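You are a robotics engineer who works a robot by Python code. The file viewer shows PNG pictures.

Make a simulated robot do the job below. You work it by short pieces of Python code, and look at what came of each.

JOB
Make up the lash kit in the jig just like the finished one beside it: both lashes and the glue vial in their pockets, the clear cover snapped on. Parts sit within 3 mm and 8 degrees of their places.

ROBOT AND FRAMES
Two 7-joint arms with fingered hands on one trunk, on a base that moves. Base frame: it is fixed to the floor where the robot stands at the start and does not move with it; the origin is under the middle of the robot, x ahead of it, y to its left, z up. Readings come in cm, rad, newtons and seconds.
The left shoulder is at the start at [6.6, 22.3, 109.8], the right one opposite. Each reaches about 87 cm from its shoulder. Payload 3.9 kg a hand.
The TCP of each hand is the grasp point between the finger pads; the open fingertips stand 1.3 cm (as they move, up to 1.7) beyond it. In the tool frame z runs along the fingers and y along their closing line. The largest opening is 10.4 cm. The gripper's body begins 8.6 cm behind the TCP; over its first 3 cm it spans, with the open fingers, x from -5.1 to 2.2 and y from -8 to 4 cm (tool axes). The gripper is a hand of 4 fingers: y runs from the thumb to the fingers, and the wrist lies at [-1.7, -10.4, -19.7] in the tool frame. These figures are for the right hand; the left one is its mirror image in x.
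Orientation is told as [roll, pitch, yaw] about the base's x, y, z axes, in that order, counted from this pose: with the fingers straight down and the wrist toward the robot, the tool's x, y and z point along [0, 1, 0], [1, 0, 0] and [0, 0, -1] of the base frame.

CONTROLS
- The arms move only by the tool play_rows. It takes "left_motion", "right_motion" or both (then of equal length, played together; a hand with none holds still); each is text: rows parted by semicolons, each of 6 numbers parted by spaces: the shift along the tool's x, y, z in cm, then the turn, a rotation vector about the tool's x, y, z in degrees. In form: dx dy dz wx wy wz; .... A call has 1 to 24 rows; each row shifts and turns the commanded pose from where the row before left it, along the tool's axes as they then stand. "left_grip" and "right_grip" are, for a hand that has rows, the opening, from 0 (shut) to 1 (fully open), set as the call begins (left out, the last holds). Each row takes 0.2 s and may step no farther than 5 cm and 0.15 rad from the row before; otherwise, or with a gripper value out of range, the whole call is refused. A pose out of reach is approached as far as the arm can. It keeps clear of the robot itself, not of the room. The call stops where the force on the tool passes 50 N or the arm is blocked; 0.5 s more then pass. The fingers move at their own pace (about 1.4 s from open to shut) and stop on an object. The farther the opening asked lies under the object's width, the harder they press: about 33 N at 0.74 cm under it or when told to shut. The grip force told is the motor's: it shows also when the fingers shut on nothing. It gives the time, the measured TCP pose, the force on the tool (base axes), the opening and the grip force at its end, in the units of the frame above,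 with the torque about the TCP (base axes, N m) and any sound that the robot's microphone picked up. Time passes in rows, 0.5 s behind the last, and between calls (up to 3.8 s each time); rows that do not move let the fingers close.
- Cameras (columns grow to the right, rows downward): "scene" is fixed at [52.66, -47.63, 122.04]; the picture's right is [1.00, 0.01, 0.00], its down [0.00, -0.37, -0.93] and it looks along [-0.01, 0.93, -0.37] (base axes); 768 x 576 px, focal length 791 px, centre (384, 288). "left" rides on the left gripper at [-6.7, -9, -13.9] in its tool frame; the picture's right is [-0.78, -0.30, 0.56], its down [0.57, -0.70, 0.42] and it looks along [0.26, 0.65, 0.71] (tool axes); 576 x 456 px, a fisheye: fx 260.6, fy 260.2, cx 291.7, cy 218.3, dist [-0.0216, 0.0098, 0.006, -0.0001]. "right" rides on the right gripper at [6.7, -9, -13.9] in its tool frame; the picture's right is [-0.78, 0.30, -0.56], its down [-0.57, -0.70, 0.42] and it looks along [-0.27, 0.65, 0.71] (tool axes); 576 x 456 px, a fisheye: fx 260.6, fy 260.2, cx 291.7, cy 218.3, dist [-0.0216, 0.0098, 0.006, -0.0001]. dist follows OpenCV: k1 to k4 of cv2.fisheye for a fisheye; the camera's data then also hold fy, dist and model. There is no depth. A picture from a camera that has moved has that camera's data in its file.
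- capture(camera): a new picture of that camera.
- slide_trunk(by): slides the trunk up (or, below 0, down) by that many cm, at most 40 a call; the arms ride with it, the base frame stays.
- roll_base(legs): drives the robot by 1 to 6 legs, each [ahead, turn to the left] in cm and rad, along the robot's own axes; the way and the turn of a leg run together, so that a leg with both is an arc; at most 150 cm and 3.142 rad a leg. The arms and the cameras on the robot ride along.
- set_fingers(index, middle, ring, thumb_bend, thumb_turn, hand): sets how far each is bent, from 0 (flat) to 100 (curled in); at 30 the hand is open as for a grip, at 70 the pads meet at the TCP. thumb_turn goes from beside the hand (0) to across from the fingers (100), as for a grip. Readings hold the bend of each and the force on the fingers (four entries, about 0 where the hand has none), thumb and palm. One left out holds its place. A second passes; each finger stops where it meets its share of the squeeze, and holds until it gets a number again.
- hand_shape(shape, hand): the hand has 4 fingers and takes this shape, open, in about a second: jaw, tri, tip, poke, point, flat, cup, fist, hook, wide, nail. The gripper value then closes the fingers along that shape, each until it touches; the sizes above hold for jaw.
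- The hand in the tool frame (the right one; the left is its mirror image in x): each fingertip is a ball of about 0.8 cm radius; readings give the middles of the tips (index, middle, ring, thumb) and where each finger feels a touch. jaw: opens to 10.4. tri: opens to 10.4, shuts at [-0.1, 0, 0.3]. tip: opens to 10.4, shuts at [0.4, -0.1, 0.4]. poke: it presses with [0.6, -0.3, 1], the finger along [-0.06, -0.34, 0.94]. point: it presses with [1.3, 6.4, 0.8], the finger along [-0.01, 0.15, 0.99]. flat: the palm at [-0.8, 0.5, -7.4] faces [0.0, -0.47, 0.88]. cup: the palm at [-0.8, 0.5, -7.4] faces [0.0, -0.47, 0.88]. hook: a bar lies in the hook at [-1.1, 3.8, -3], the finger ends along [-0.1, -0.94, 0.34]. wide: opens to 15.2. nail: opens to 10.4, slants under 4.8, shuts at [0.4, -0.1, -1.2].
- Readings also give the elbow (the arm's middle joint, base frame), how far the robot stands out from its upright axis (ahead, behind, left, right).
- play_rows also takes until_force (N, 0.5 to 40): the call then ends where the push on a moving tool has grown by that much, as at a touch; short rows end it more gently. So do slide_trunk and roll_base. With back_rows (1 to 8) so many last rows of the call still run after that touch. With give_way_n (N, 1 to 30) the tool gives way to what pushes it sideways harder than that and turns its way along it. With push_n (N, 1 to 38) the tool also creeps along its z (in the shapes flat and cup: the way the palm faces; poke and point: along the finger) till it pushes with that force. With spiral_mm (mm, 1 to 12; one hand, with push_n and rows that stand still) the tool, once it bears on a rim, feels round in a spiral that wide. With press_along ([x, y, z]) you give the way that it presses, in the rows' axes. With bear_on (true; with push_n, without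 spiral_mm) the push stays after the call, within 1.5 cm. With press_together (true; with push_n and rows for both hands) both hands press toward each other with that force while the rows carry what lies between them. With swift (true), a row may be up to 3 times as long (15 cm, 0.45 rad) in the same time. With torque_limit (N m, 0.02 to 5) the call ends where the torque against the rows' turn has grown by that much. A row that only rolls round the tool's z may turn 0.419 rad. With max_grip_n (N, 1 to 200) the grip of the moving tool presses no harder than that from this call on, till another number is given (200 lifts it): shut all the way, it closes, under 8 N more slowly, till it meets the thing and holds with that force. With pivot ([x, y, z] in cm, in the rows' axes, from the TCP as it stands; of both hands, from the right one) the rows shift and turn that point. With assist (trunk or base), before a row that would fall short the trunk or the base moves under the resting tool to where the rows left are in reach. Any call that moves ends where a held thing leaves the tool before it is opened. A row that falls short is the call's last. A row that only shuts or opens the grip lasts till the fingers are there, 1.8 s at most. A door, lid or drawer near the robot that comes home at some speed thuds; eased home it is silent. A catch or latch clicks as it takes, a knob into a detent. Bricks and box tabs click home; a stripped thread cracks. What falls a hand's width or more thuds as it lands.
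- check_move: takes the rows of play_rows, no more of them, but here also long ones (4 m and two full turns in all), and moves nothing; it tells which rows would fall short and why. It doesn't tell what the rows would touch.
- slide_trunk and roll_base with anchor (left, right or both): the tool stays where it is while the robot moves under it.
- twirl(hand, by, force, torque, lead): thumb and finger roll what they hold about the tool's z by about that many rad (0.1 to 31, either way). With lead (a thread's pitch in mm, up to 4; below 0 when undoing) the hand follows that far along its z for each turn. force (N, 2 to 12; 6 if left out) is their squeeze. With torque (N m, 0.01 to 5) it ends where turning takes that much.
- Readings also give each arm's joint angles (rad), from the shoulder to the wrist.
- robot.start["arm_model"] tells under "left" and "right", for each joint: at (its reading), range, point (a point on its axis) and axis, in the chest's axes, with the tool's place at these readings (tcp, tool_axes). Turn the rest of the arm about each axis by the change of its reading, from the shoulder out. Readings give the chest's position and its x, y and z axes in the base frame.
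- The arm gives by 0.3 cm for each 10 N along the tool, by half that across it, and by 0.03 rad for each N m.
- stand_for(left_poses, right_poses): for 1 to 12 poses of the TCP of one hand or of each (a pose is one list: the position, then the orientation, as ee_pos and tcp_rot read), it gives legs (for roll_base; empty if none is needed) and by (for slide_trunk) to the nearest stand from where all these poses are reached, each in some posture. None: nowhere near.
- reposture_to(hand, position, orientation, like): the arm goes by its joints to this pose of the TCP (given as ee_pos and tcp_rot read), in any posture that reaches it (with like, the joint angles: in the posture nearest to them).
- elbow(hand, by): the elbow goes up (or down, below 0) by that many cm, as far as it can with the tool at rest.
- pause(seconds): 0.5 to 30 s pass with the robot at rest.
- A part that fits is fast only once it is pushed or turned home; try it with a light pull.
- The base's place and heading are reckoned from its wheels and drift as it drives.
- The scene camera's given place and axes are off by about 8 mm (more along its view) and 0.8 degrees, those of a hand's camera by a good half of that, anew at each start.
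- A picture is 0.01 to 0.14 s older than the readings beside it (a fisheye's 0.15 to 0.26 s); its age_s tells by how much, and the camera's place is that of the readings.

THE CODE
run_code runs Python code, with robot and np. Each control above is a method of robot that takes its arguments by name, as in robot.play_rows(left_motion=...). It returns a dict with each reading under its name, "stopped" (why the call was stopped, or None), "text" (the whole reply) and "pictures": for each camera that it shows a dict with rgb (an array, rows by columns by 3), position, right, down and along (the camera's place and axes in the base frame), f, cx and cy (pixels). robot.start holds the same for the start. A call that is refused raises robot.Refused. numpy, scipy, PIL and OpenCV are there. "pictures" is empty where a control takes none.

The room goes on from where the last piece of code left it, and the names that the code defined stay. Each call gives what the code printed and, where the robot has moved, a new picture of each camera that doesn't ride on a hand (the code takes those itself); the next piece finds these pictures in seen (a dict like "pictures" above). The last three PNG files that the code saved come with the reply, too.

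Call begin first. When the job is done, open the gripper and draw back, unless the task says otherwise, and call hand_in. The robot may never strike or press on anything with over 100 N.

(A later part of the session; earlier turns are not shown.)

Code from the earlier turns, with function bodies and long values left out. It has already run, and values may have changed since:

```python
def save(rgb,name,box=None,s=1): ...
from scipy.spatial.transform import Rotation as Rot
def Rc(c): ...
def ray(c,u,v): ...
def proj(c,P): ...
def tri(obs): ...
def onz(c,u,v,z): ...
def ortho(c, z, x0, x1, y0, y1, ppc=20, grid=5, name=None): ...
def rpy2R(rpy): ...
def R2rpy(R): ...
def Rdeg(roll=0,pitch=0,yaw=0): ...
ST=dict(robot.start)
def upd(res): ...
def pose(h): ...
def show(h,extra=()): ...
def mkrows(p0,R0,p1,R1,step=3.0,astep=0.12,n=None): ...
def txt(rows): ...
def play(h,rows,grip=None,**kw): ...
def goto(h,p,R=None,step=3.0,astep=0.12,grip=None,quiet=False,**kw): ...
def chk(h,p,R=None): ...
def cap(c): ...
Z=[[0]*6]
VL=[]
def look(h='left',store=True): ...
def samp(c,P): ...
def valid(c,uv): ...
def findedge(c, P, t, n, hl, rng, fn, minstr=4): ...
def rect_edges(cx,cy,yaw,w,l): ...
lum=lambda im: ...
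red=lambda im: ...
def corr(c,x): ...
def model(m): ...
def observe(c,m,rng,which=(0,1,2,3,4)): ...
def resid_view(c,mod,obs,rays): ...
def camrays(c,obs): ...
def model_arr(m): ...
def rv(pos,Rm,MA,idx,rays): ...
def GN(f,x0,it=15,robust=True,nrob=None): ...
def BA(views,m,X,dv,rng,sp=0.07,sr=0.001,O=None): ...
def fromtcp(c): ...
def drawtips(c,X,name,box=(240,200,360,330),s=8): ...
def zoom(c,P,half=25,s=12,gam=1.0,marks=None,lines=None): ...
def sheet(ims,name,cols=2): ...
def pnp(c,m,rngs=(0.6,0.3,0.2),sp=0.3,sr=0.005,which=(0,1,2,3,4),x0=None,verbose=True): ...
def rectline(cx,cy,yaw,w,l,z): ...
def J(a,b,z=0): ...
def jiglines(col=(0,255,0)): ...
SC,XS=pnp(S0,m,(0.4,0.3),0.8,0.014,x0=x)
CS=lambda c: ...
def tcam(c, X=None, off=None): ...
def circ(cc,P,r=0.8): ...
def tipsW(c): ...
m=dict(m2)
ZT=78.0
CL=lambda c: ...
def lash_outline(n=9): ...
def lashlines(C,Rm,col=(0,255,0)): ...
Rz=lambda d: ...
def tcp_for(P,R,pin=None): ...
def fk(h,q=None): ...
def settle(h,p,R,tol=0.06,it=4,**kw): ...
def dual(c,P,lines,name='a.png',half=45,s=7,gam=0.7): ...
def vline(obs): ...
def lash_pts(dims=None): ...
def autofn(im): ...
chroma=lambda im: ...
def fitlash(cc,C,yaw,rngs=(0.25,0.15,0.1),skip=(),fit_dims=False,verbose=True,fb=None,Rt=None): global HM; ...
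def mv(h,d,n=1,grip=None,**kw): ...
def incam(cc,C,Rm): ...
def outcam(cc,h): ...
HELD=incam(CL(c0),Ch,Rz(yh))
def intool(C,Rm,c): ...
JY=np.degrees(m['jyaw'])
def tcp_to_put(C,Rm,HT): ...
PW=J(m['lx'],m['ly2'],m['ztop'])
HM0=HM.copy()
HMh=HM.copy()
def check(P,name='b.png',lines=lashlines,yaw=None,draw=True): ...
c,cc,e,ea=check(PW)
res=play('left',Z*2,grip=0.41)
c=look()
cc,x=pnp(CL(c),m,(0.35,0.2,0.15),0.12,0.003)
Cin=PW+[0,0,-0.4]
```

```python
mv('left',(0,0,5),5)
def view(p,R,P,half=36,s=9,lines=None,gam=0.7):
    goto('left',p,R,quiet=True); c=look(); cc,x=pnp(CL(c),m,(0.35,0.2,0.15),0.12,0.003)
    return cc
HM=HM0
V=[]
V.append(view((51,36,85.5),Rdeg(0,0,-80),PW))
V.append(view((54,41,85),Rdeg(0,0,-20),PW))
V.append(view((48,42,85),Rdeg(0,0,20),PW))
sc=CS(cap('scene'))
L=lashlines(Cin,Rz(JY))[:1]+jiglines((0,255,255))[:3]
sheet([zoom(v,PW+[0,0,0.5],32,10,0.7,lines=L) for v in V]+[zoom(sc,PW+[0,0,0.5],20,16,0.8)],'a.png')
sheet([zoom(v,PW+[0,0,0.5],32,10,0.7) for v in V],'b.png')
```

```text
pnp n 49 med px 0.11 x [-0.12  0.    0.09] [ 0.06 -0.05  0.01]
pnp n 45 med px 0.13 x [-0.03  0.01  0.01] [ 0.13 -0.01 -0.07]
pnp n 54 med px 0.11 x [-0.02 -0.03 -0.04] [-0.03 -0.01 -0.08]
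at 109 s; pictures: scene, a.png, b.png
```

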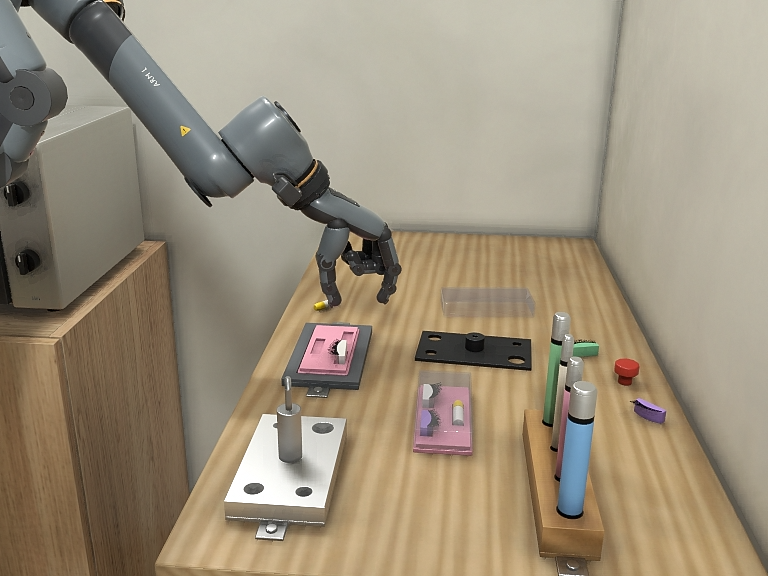

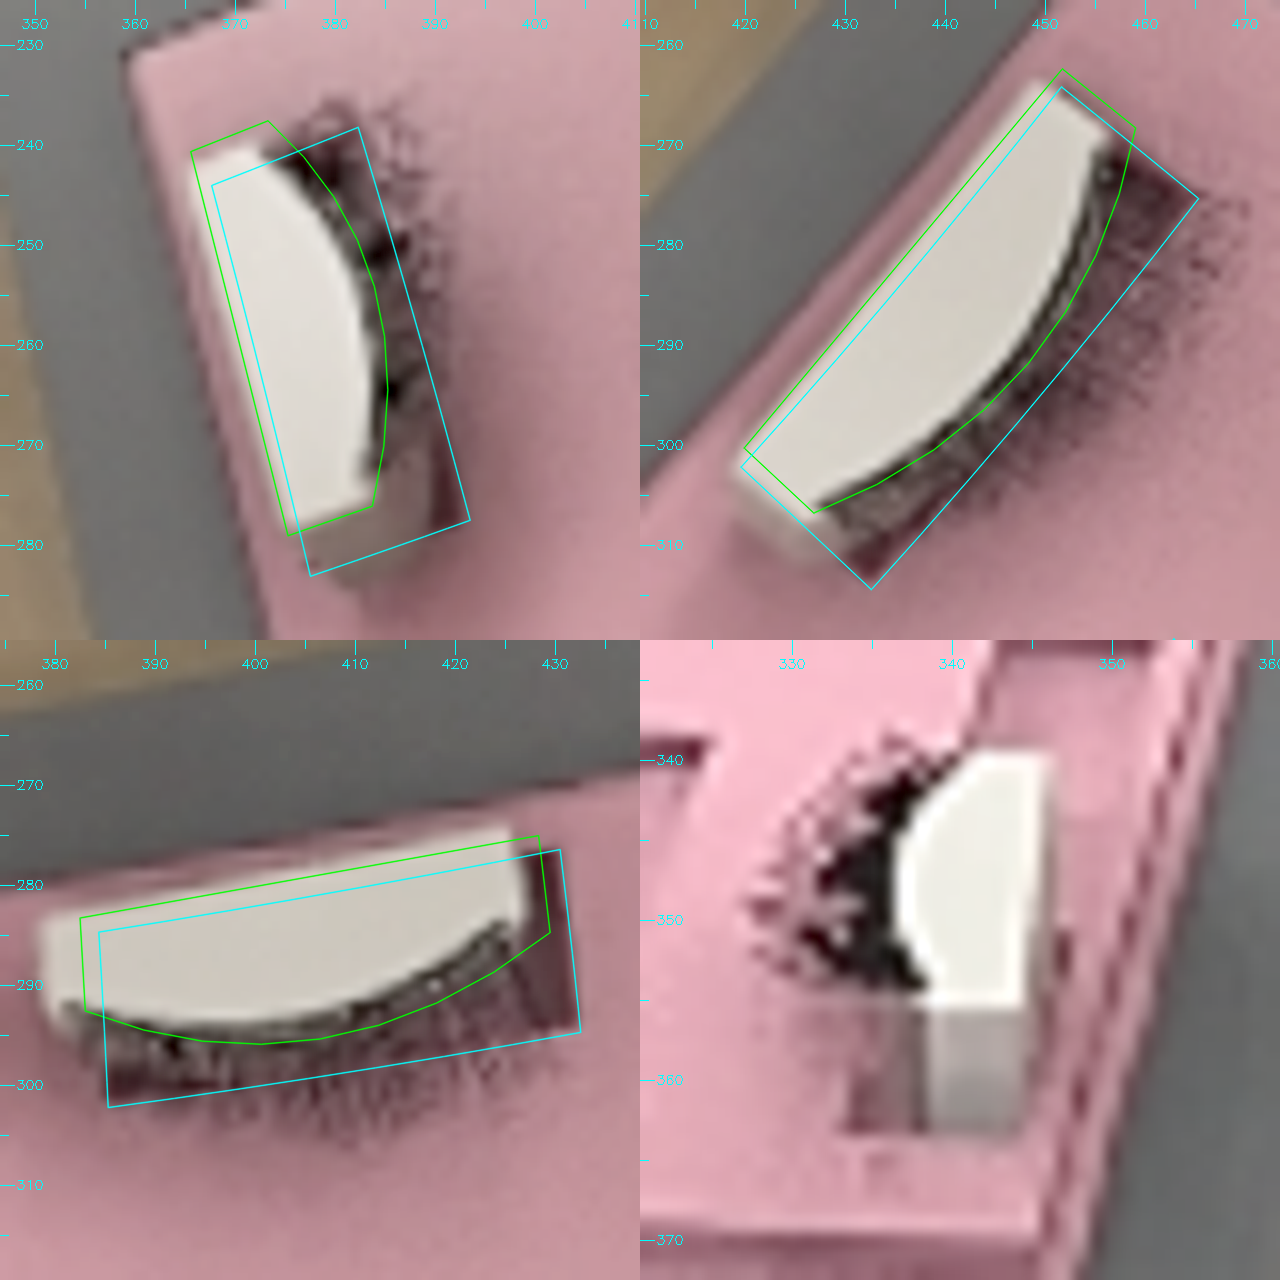

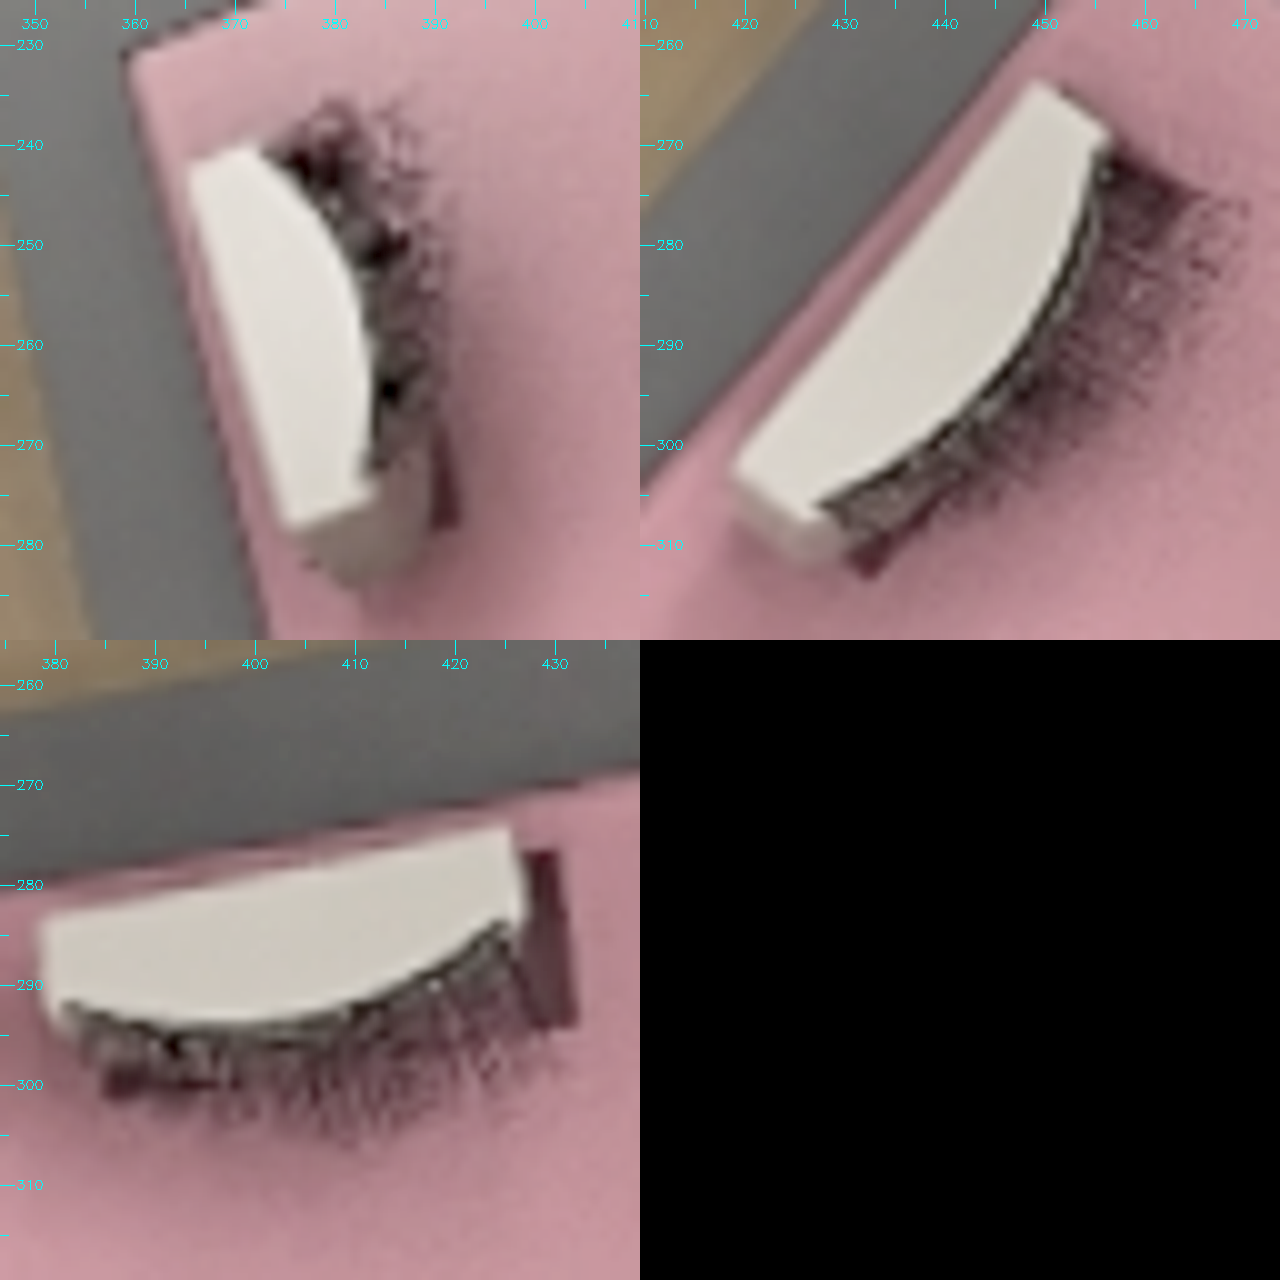

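```python
for nm,pp in (('back -y',[(365,241.8),(449.3,263),(425.5,274)]),('back +y',[(375.3,278.8),(418.3,302.3),(378.2,283.6)]),('front +y',[(384,275.3),(425.7,308),(379.3,292.7)])):
    P,r_=tri([(v,*q) for v,q in zip(V,pp)]); print(nm,(P-PW)@Rz(JY),r_)
print('bottom back +y',(onz(V[1],419,305.5,m['ztop'])-PW)@Rz(JY),'bottom front +y',(onz(V[1],425.7,312.3,m['ztop'])-PW)@Rz(JY),(onz(V[0],381.3,284.3,m['ztop'])-PW)@Rz(JY))
Rp=Rdeg(0,0,-82)
goto('left',(47.0,35.7,85),Rp); show('left',['fingertips','elbow'])
```

```text
back -y [ 0.63 -1.51  1.09] [0.03, 0.02, 0.01]
back +y [0.45 1.86 1.46] [0.01, 0.01, 0.01]
front +y [-0.22  1.82  1.44] [0.03, 0.02, 0.01]
bottom back +y [0.54 1.98 0.  ] bottom front +y [-0.19  2.    0.  ] [0.4  1.98 0.  ]
left t 112.0 pos [47.14, 35.69, 84.97] rot [ -0.2   0.3 -81.9] F [0.9, -0.3, 0.1] w 4.42 gf 0.1 stop None
left t 112.0 pos [47.14, 35.69, 84.97] rot [ -0.2   0.3 -81.9] F [0.9, -0.3, 0.1] w 4.42 gf 0.1 stop None
    fingertips [[-0.95, 2.86, 0.44], [1.16, -0.4, -4.56], [2.99, -0.64, -5.39], [-0.01, -3.03, 0.25]]
    elbow [18.82, 43.33, 124.67]
at 112 s; pictures: scene
```

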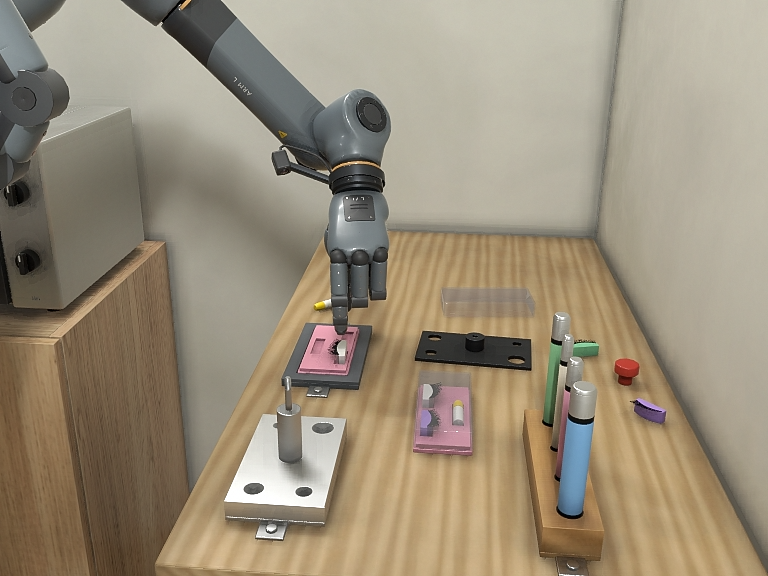

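```python
TH=np.array([-0.01,-3.07,0.27])
def thumb_err(c,cc,P):
    # thumb centre by the camera's jig-based pose
    c0_=CL(c); q=(c['tp']+c['tR']@TH-c0_['position'])@Rc(c0_)
    return (cc['position']+Rc(cc)@q-P)@Rz(JY)
HM=HMh
settle('left',PW+Rz(JY)@[0.15,3.1,2.6]-Rp@TH,Rp,tol=0.1)
settle('left',PW+Rz(JY)@[0.15,3.1,1.28]-Rp@TH,Rp,tol=0.1,until_force=2.5)
def tlook():
    c=look(); cc,x=pnp(CL(c),m,(0.35,0.2,0.15),0.12,0.003,verbose=False); e=thumb_err(c,cc,PW); print('thumb',e,ST['left_finger forces']); return c,cc,e
c,cc,e=tlook(); ims=[zoom(cc,PW+[0,0,0.5],40,8,0.7)]
mv('left',Rz(JY)@[0.15-e[0],2.62-e[1],0],4,until_force=2.5); c,cc,e=tlook(); ims.append(zoom(cc,PW+[0,0,0.5],40,8,0.7))
mv('left',Rz(JY)@[0,2.40-e[1],0],3,until_force=2.0); c,cc,e=tlook(); 
LH=1.43
ims.append(zoom(cc,PW+[0,0,0.5],40,8,0.7));ims.append(zoom(cc,PW+[0,0,0.5],40,8,0.7,lines=lashlines(Cin,Rz(JY))[:1]+jiglines((0,255,255))[:3]))
sheet(ims,'a.png')
```

```text
left t 115.0 pos [47.17, 35.48, 82.15] rot [  0.1   0.1 -81.9] F [0.4, 0.2, -0.7] w 4.42 gf 0.1 stop None
left t 117.2 pos [47.16, 35.51, 80.91] rot [ -0.1  -0.2 -81.9] F [0.3, 1.2, -0.2] w 4.42 gf 0.0 stop None
thumb [0.13 3.11 1.27] [0.0, 0.0, 0.0, 0.0, 0.0, 0.0]
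thumb [0.13 2.6  1.24] [0.0, 0.0, 0.1, 0.0, 0.1, 0.0]
thumb [0.06 2.43 1.23] [0.1, 0.0, 0.0, 0.1, 0.7, 0.0]
at 121 s; pictures: scene, a.png
```

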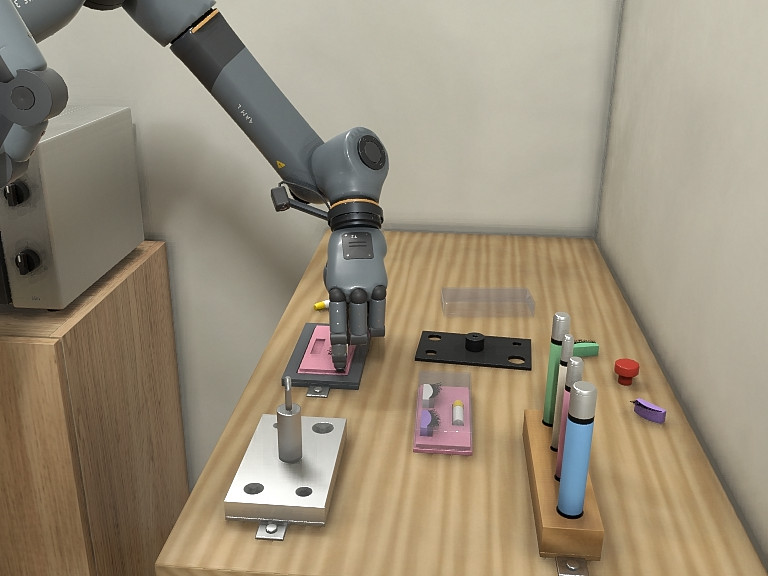

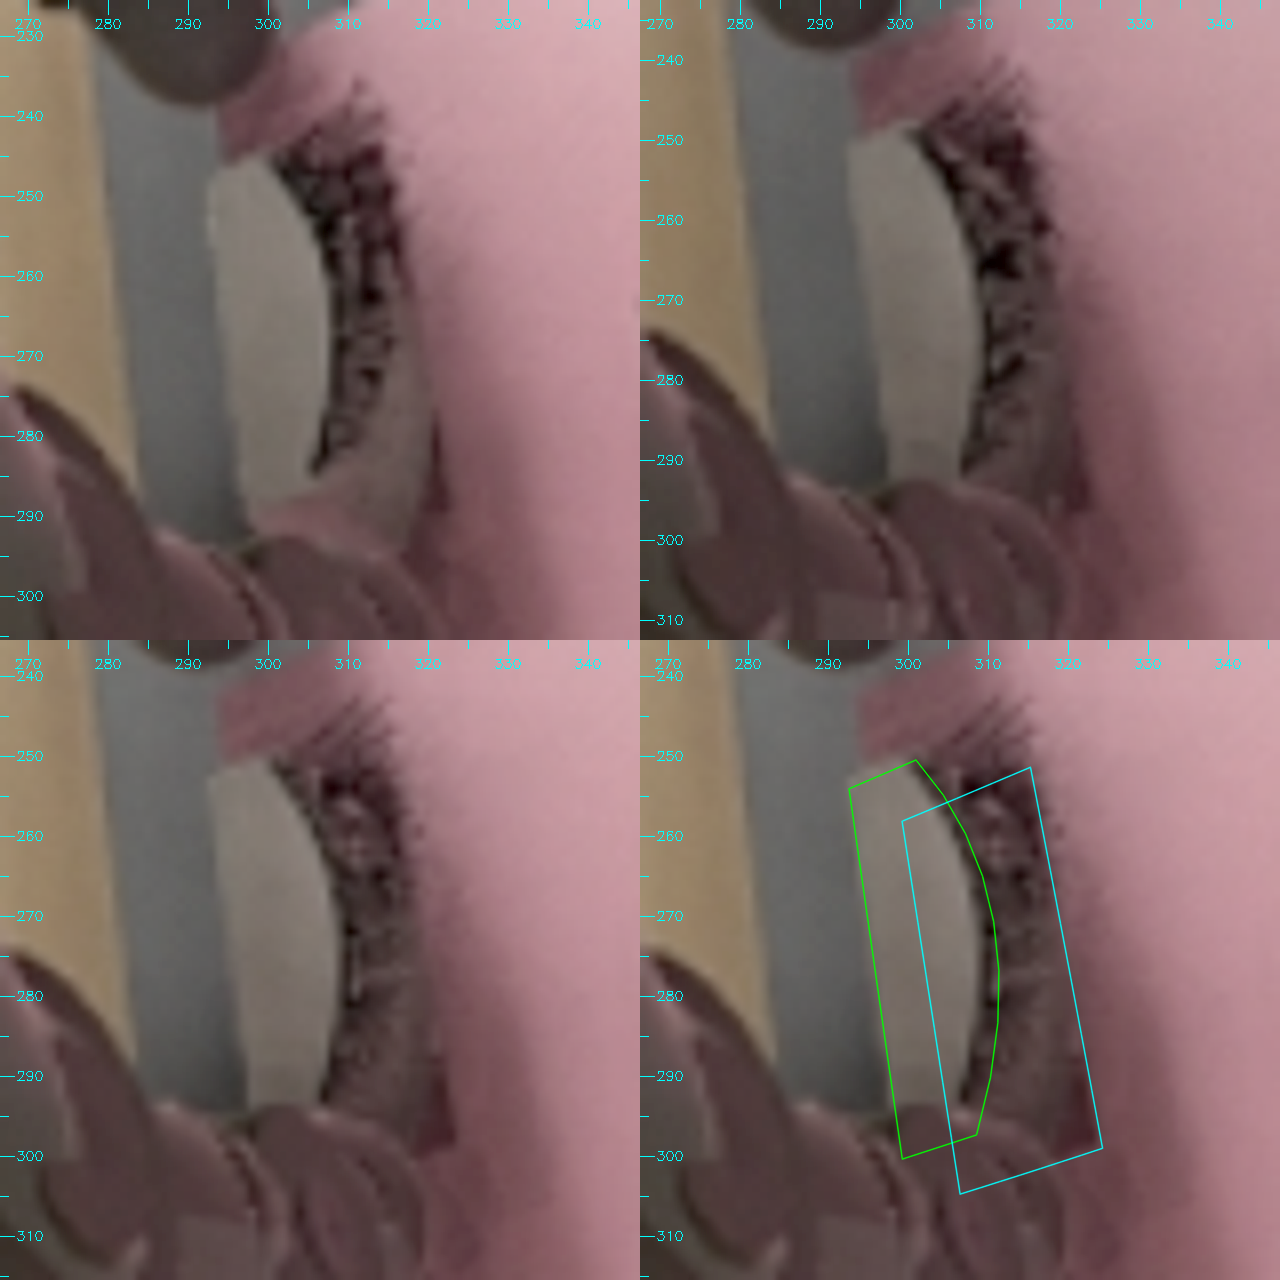

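```python
mv('left',Rz(JY)@[0,0.5,0],5); c,cc,e=tlook(); ims=[zoom(cc,PW+[0,0,0.5],32,10,0.7,lines=lashlines(Cin,Rz(JY))[:1]+jiglines((0,255,255))[:3])]
mv('left',(0,0,4.5),4); HM=HM0
V=[view((51,36,85.5),Rdeg(0,0,-80),PW),view((48,42,85),Rdeg(0,0,20),PW)]
sc=CS(cap('scene'))
L=lashlines(Cin,Rz(JY))[:1]
sheet(ims+[zoom(v,PW+[0,0,0.5],32,10,0.7,lines=L) for v in V]+[zoom(sc,PW+[0,0,0.5],20,16,0.8)],'a.png')
```

```text
thumb [0.14 2.89 1.27] [0.0, 0.0, 0.0, 0.0, 0.0, 0.1]
pnp n 51 med px 0.14 x [0.01 0.12 0.1 ] [ 0.12 -0.05  0.1 ]
pnp n 56 med px 0.15 x [-0.16  0.11 -0.06] [ 0.21  0.13 -0.04]
at 129 s; pictures: scene, a.png
```

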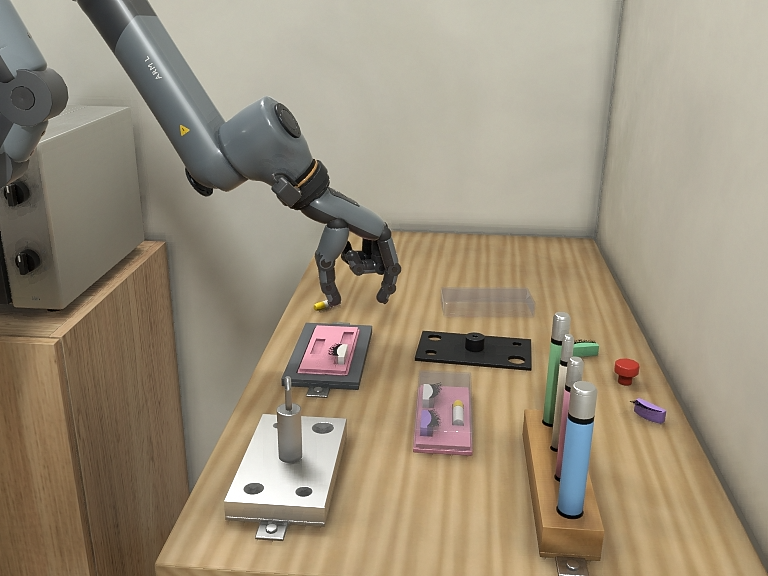

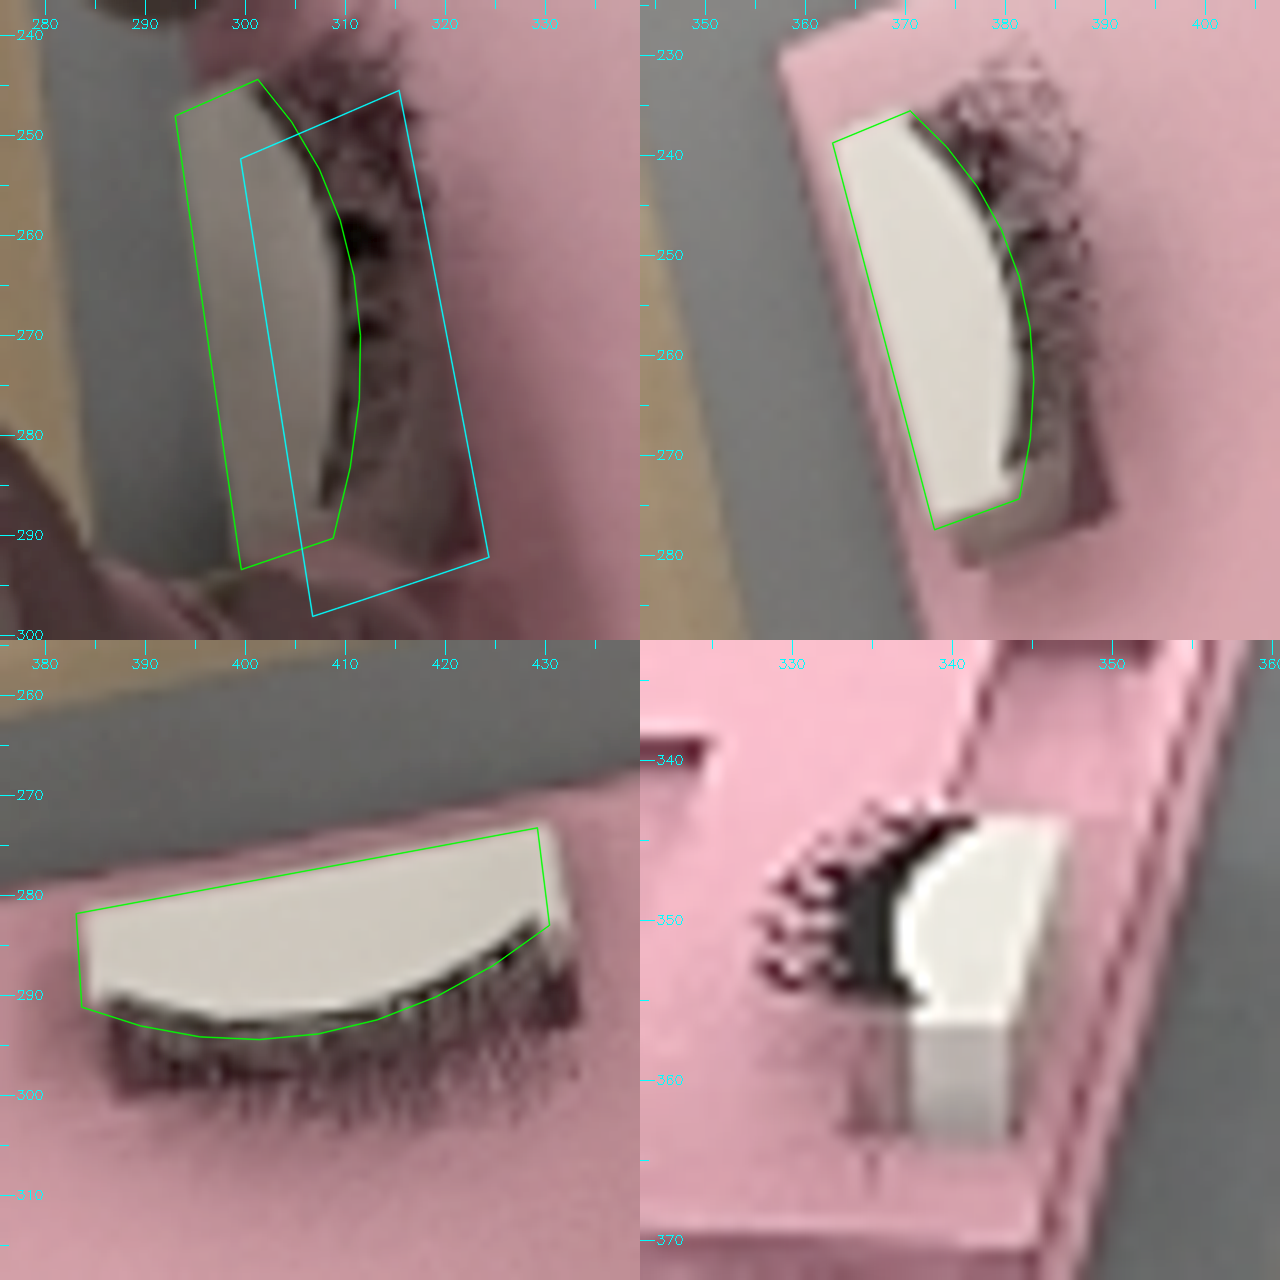

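```python
upd(robot.hand_shape(shape='nail',hand='left'))
for g in (0.3,0.2,0.1,0.0,0.2):
    play('left',Z*2,grip=g); show('left',['fingertips','bend'])
V=[view((47,55,85),Rdeg(0,0,20),PW),view((46,53,84),Rdeg(0,0,-33),PW)]
print(ST['left_elbow'])
Pv=np.array([43.4,54,78.5])
sheet([zoom(v,Pv,35,9,0.8) for v in V]+[zoom(CL(VL[1]),Pv,35,9,0.8),zoom(SC,Pv,21,15,0.8)],'a.png')
save(V[1]['rgb'],'b.png',s=2)
```

```text
left t 131.9 pos [48.07, 41.93, 84.86] rot [ 0.3 -0.1 20.2] F [0.4, 0.1, -0.1] w 3.17 gf 0.1 stop None
    fingertips [[-0.9, 2.19, -1.17], [1.16, -0.4, -4.56], [2.99, -0.64, -5.39], [-0.09, -2.33, -1.33]]
    bend [70.0, 93.0, 95.0, 50.0, 100.0]
left t 133.2 pos [48.07, 41.93, 84.86] rot [ 0.3 -0.1 20.2] F [-0.6, -0.8, 0.5] w 2.1 gf 0.1 stop None
    fingertips [[-0.92, 1.65, -1.07], [1.09, -0.4, -4.62], [2.99, -0.64, -5.39], [-0.18, -1.87, -1.36]]
    bend [72.0, 93.0, 95.0, 50.0, 100.0]
left t 134.5 pos [48.07, 41.93, 84.86] rot [ 0.3 -0.1 20.2] F [-0.1, 0.2, 0.5] w 0.95 gf 0.0 stop None
    fingertips [[-0.77, 1.12, -1.12], [1.09, -0.4, -4.62], [2.99, -0.64, -5.39], [-0.1, -1.37, -1.29]]
    bend [74.0, 93.0, 95.0, 50.0, 100.0]
left t 135.6 pos [48.07, 41.93, 84.86] rot [ 0.3 -0.1 20.2] F [0.0, 0.4, 0.8] w 0.0 gf 4.0 stop None
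    fingertips [[-0.74, 0.33, -1.22], [1.07, -0.31, -4.78], [2.93, -0.72, -5.73], [-0.11, -0.72, -1.29]]
    bend [76.0, 94.0, 97.0, 55.0, 100.0]
left t 136.8 pos [48.07, 41.93, 84.86] rot [ 0.3 -0.1 20.2] F [0.5, 0.5, 0.6] w 2.05 gf 0.0 stop None
    fingertips [[-0.94, 1.67, -1.22], [1.12, -0.42, -4.57], [3.05, -0.74, -5.39], [-0.14, -1.95, -1.42]]
    bend [72.0, 93.0, 95.0, 50.0, 100.0]
pnp n 49 med px 0.13 x [-0.12  0.14  0.05] [0.15 0.09 0.18]
pnp n 63 med px 0.09 x [-0.07  0.22 -0.04] [ 0.15  0.05 -0.1 ]
[10.87, 48.2, 121.55]
at 141 s; pictures: scene, a.png, b.png
```

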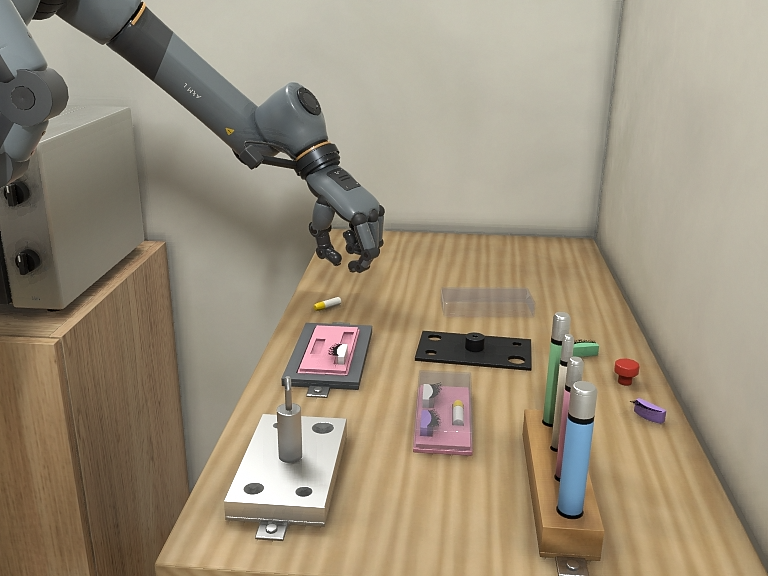

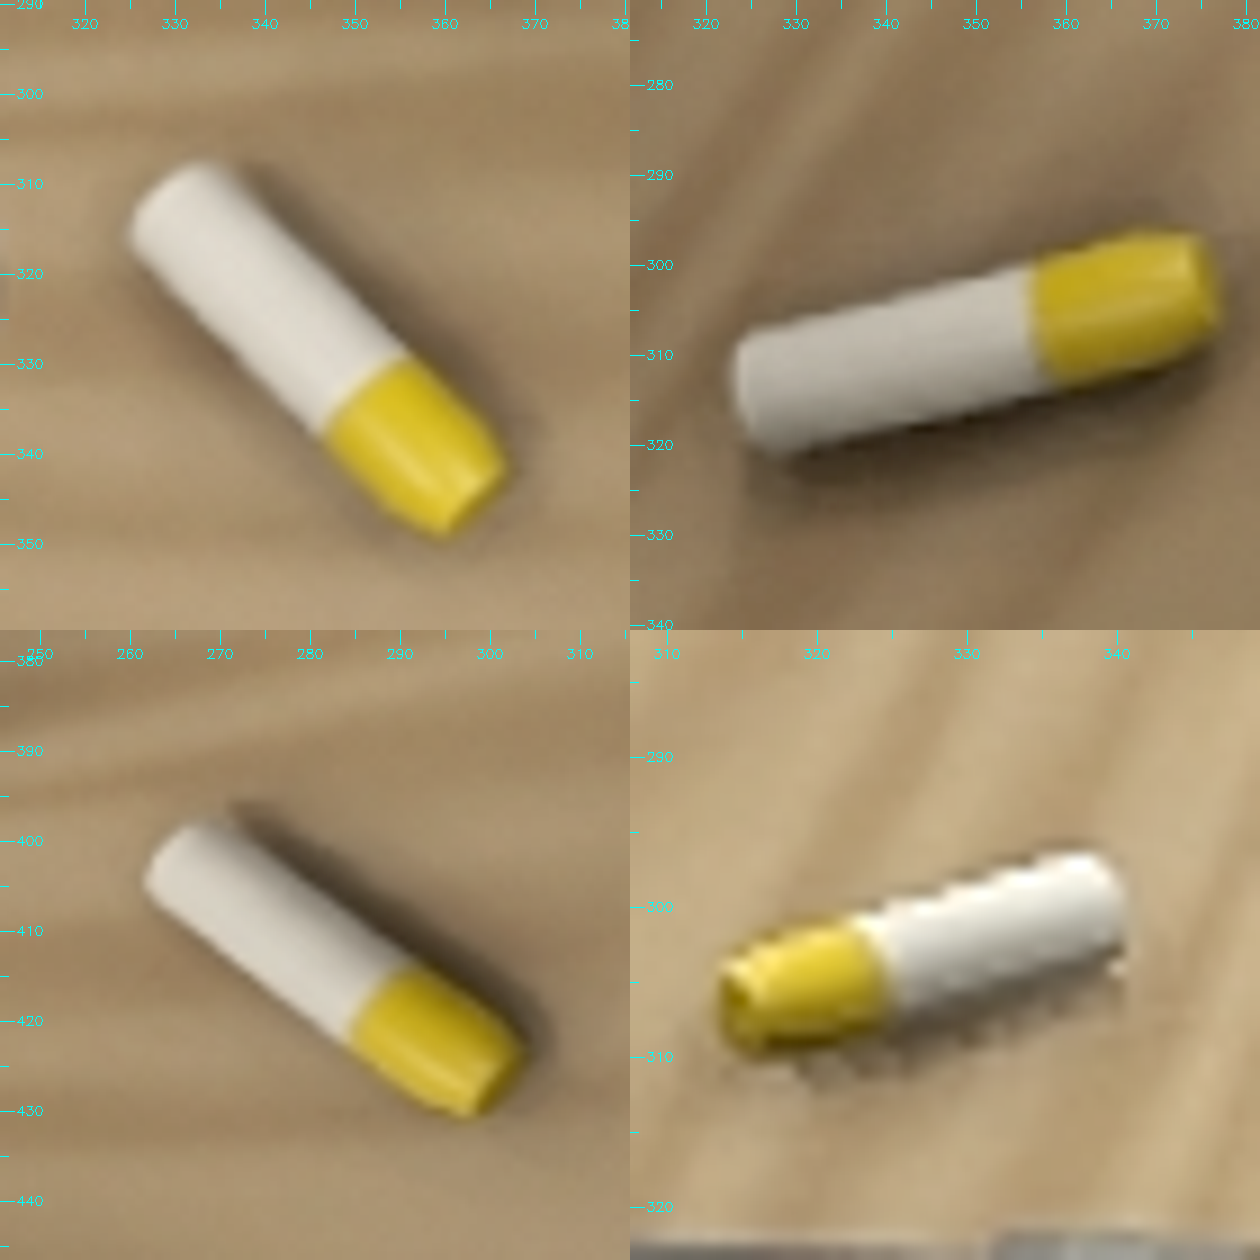

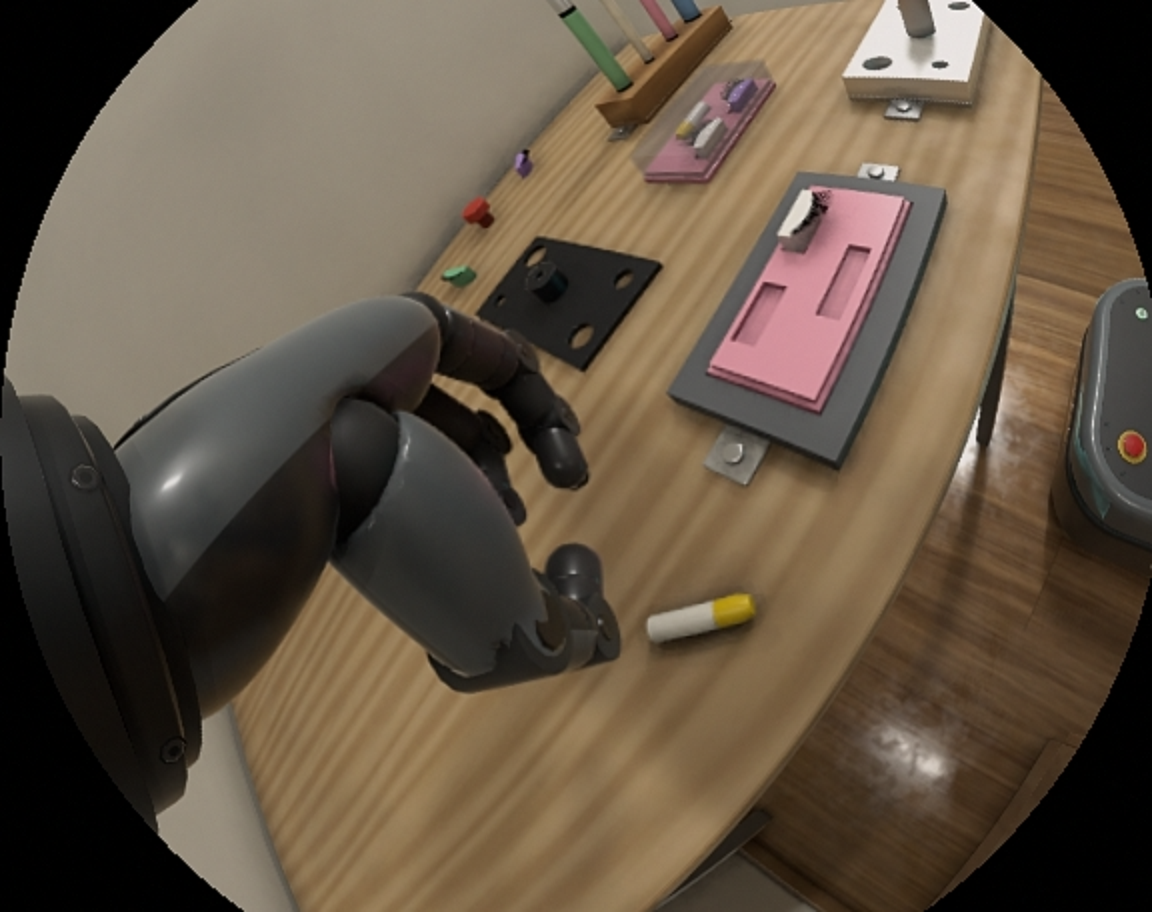

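```python
zv=ZT+0.52
E=[]
for v,a,b in ((V[0],(329.2,311.2),(363.3,345.2)),(V[1],(325,314),(375.7,301.7))):
    A_,B_=onz(v,*a,zv),onz(v,*b,zv);E.append((A_,B_));print(A_,B_,np.linalg.norm(A_-B_),np.degrees(np.arctan2(*(A_-B_)[[1,0]])))
print(tri([(V[0],329.2,311.2),(V[1],325,314)]),tri([(V[0],363.3,345.2),(V[1],375.7,301.7)]))
print('dia',np.linalg.norm(onz(V[0],346.3,338.3,zv)-onz(V[0],355.6,329.2,zv)))
A_=np.mean([e[0] for e in E],0);B_=np.mean([e[1] for e in E],0)
Cv=(A_+B_)/2; hv=np.degrees(np.arctan2(*(A_-B_)[[1,0]])); yv=hv-90
VLn,VR_=4.2,0.52
def viallines(C,Rm,cc=None,col=(0,255,0)):
    th=np.linspace(0,6.29,24);L=[]
    for y,r in ((VLn/2,VR_),(-0.65,VR_),(-VLn/2,0.38)):
        L.append((C+np.c_[r*np.cos(th),np.full(24,y),r*np.sin(th)]@Rm.T,col))
    return L
PINN=np.array([-0.45,-0.1,-1.25]); SKN=15.5
Rv=Rdeg(0,0,yv+SKN); print(Cv,yv)
settle('left',tcp_for(Cv+[0,0,2.6],Rv,PINN),Rv,tol=0.1)
c=look(); cc=CL(c); T=tipsW(c); print('tips in vial frame',[(t-Cv)@Rz(yv) for t in T])
sheet([zoom(cc,Cv+[0,0,1],50,7,0.7,lines=viallines(Cv,Rz(yv))+[(circ(cc,t),(0,255,255)) for t in T]),zoom(CS(cap('scene')),Cv+[0,0,1],35,10,0.8)],'a.png')
```

```text
[44.81 55.45 78.52] [41.6  52.66 78.52] 4.248803959212657 40.95580961261431
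[44.72 55.44 78.52] [41.49 52.64 78.52] 4.277686837611668 40.91242252410026
(array([44.81, 55.48, 78.39]), [0.03, 0.03]) (array([41.57, 52.67, 78.39]), [0.05, 0.05])
dia 1.0579055782659135
[43.15 54.05 78.52] -49.06595741697757
left t 144.5 pos [43.65, 54.57, 80.03] rot [  0.2   0.2 -33.9] F [0.3, -0.2, 0.9] w 2.06 gf 0.0 stop None
tips in vial frame [array([1.81, 0.23, 2.71]), array([-1.89,  0.05,  2.93])]
at 145 s; pictures: scene, a.png
```

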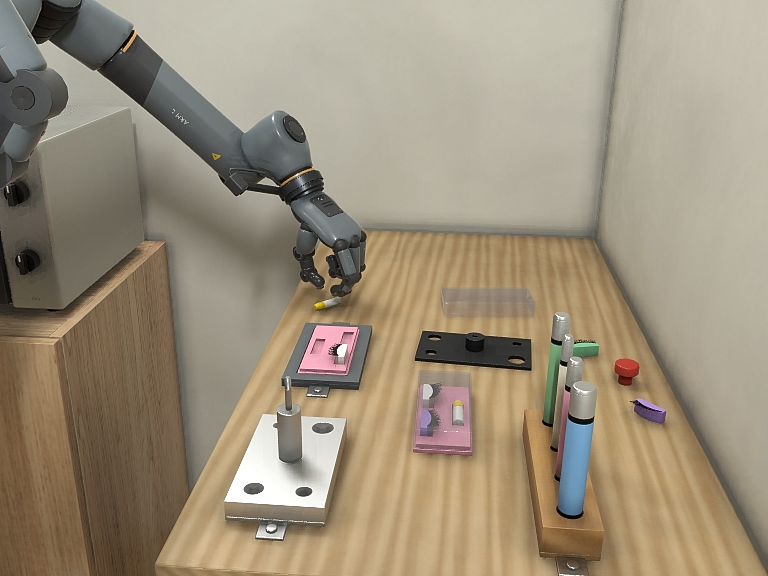

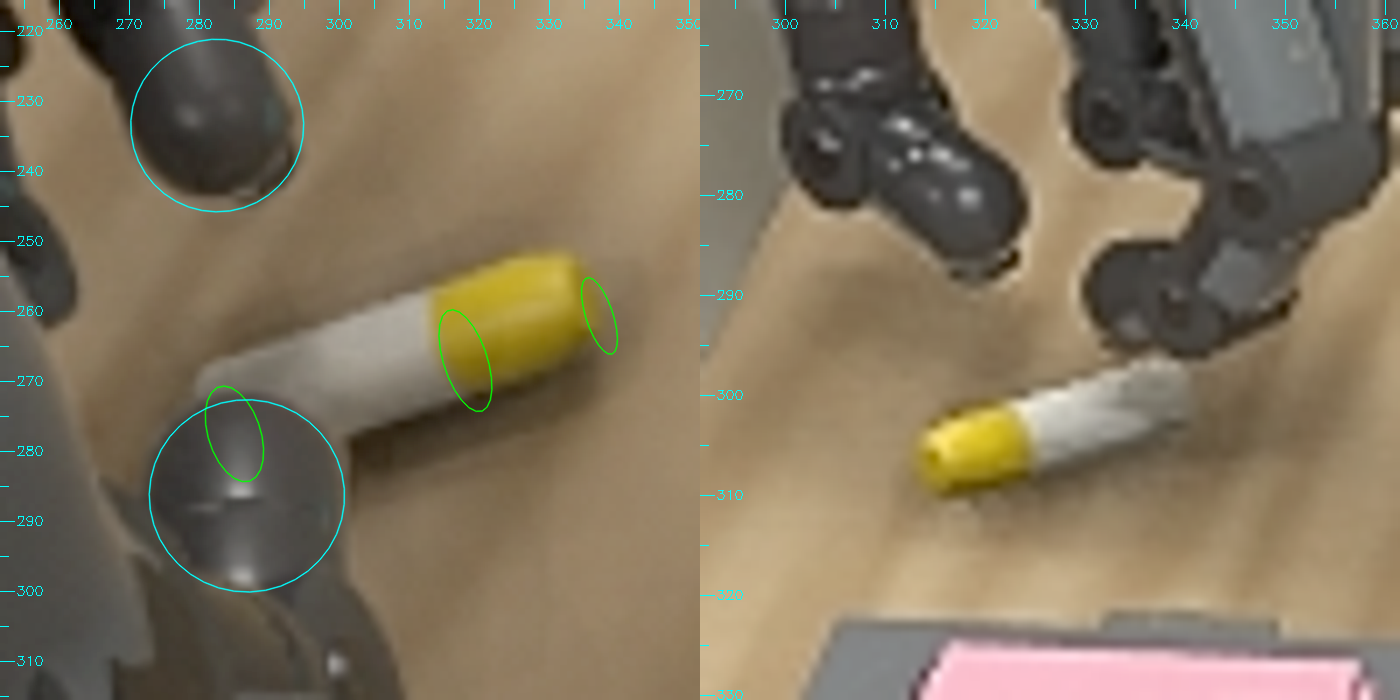

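```python
def loc(store=True,which=(0,1,2,3,4)):
    c=look(store=store); c0_=CL(c); cc,x=pnp(c0_,m,(0.4,0.2,0.15),0.15,0.003,verbose=False,which=which)
    Q=Rc(cc)@Rc(c0_).T; tp=cc['position']+Q@(c['tp']-c0_['position']); tR=Q@c['tR']
    print('loc: tcp',c['tp'],'corr',tp-c['tp'])
    return c,cc,tp,tR
def tipsL(c,tp,tR): return [tp+tR@np.array(c['tips'][i]) for i in (0,3)]
c,cc,tp,tR=loc(which=(0,2,3,4))
print('yellow end',onz(cc,334.5,257.5,zv),B_)
T=tipsL(c,tp,tR); print('tips in vial frame',[(t-Cv)@Rz(yv) for t in T])
sheet([zoom(cc,Cv+[0,0,1],50,7,0.7,lines=viallines(Cv,Rz(yv))+[(circ(cc,t),(0,255,255)) for t in T])],'a.png',1)
```

```text
loc: tcp [43.65 54.54 80.02] corr [-0.28  0.09 -0.12]
yellow end [41.5  52.65 78.52] [41.54 52.65 78.52]
tips in vial frame [array([1.56, 0.07, 2.59]), array([-2.14, -0.11,  2.8 ])]
at 146 s; pictures: scene, a.png
```

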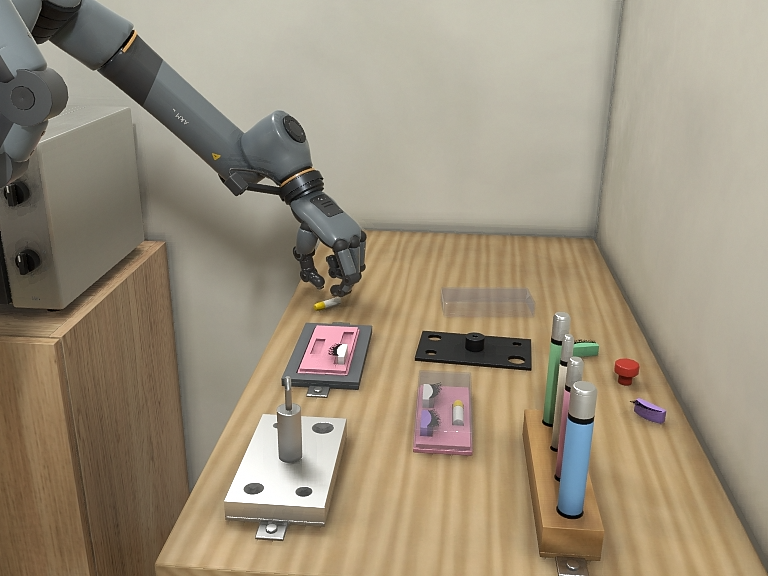

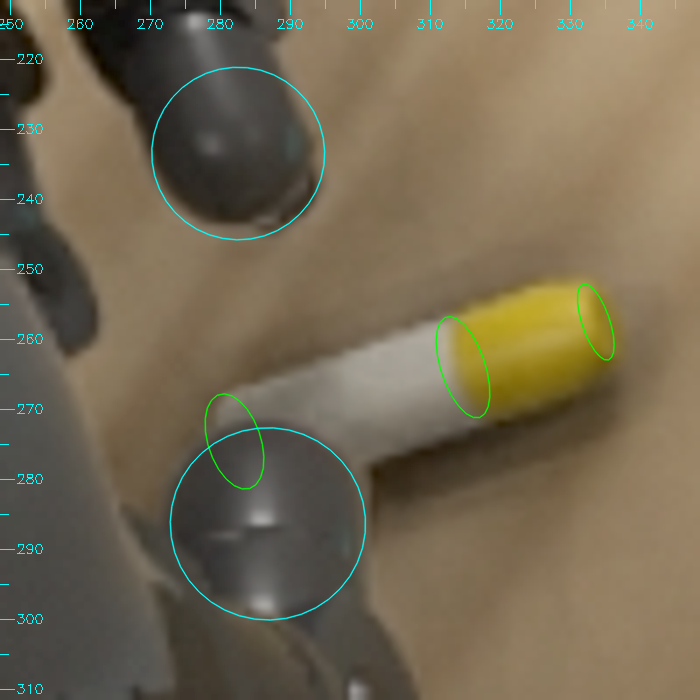

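```python
mv('left',Rz(yv)@[0.22,0.1,0],1)
mv('left',(0,0,-1.75),5,until_force=3)
c,cc,tp,tR=loc(which=(0,2,3,4)); T=[(t-Cv)@Rz(yv) for t in tipsL(c,tp,tR)]; print(T)
mid=(T[0]+T[1])/2; mv('left',Rz(yv)@[-(mid[0]+0.07),0.05-mid[1],0],1)
res=play('left',Z*3,push_n=3); show('left',['fingertips','finger forces','touch','mean force'])
res=play('left',Z*4,grip=0.0,max_grip_n=5,push_n=3); show('left',['fingertips','finger forces','touch','mean force'])
c0,cc0,tp,tR=loc(which=(0,2,3,4)); show('left',['fingertips','finger forces','touch','mean force'])
sheet([zoom(cc0,Cv+[0,0,0.5],45,7,0.7,lines=viallines(Cv,Rz(yv))),zoom(CS(cap('scene')),Cv+[0,0,1],31,10,0.8)],'a.png')
```

```text
loc: tcp [43.75 54.61 78.22] corr [-0.2   0.05 -0.07]
[array([1.66, 0.22, 0.84]), array([-2.05,  0.05,  1.05])]
left t 149.4 pos [43.7, 54.3, 77.87] rot [  0.2   0.2 -33.9] F [0.5, 0.0, 0.0] w 2.06 gf 0.0 stop None
    fingertips [[-0.94, 1.67, -1.22], [1.12, -0.42, -4.57], [3.05, -0.74, -5.39], [-0.14, -1.95, -1.42]]
    finger forces [0.1, 0.0, 0.1, 0.0, 0.0, 0.1]
    touch [None, None, None, [-0.13, -2.28, 0.37]]
    mean force [0.17, -0.15, -0.28]
left t 151.6 pos [43.73, 54.21, 77.77] rot [  0.3   0.2 -33.9] F [-0.8, 0.0, 2.8] w 0.47 gf 4.2 stop None
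    fingertips [[-0.78, 0.75, -1.23], [1.16, -0.24, -5.56], [2.97, -0.53, -6.14], [0.01, -1.32, -1.27]]
    finger forces [5.4, 0.1, 0.0, 0.1, 5.8, 0.0]
    touch [[-0.38, 0.16, -0.74], None, None, [-0.36, -0.82, -0.93]]
    mean force [-0.11, 0.07, 2.96]
loc: tcp [43.73 54.21 77.77] corr [-0.11  0.28 -0.05]
left t 152.1 pos [43.73, 54.21, 77.77] rot [  0.3   0.2 -33.9] F [-1.0, 0.3, 3.7] w 0.46 gf 4.9 stop None
    fingertips [[-0.78, 0.75, -1.23], [1.17, -0.24, -5.46], [2.97, -0.53, -6.14], [0.01, -1.32, -1.27]]
    finger forces [5.4, 0.0, 0.0, 0.0, 5.8, 0.1]
    touch [[-0.35, 0.08, -0.69], None, None, [-0.23, -0.86, -0.96]]
    mean force [-0.25, -0.48, 3.01]
at 152 s; pictures: scene, a.png
```

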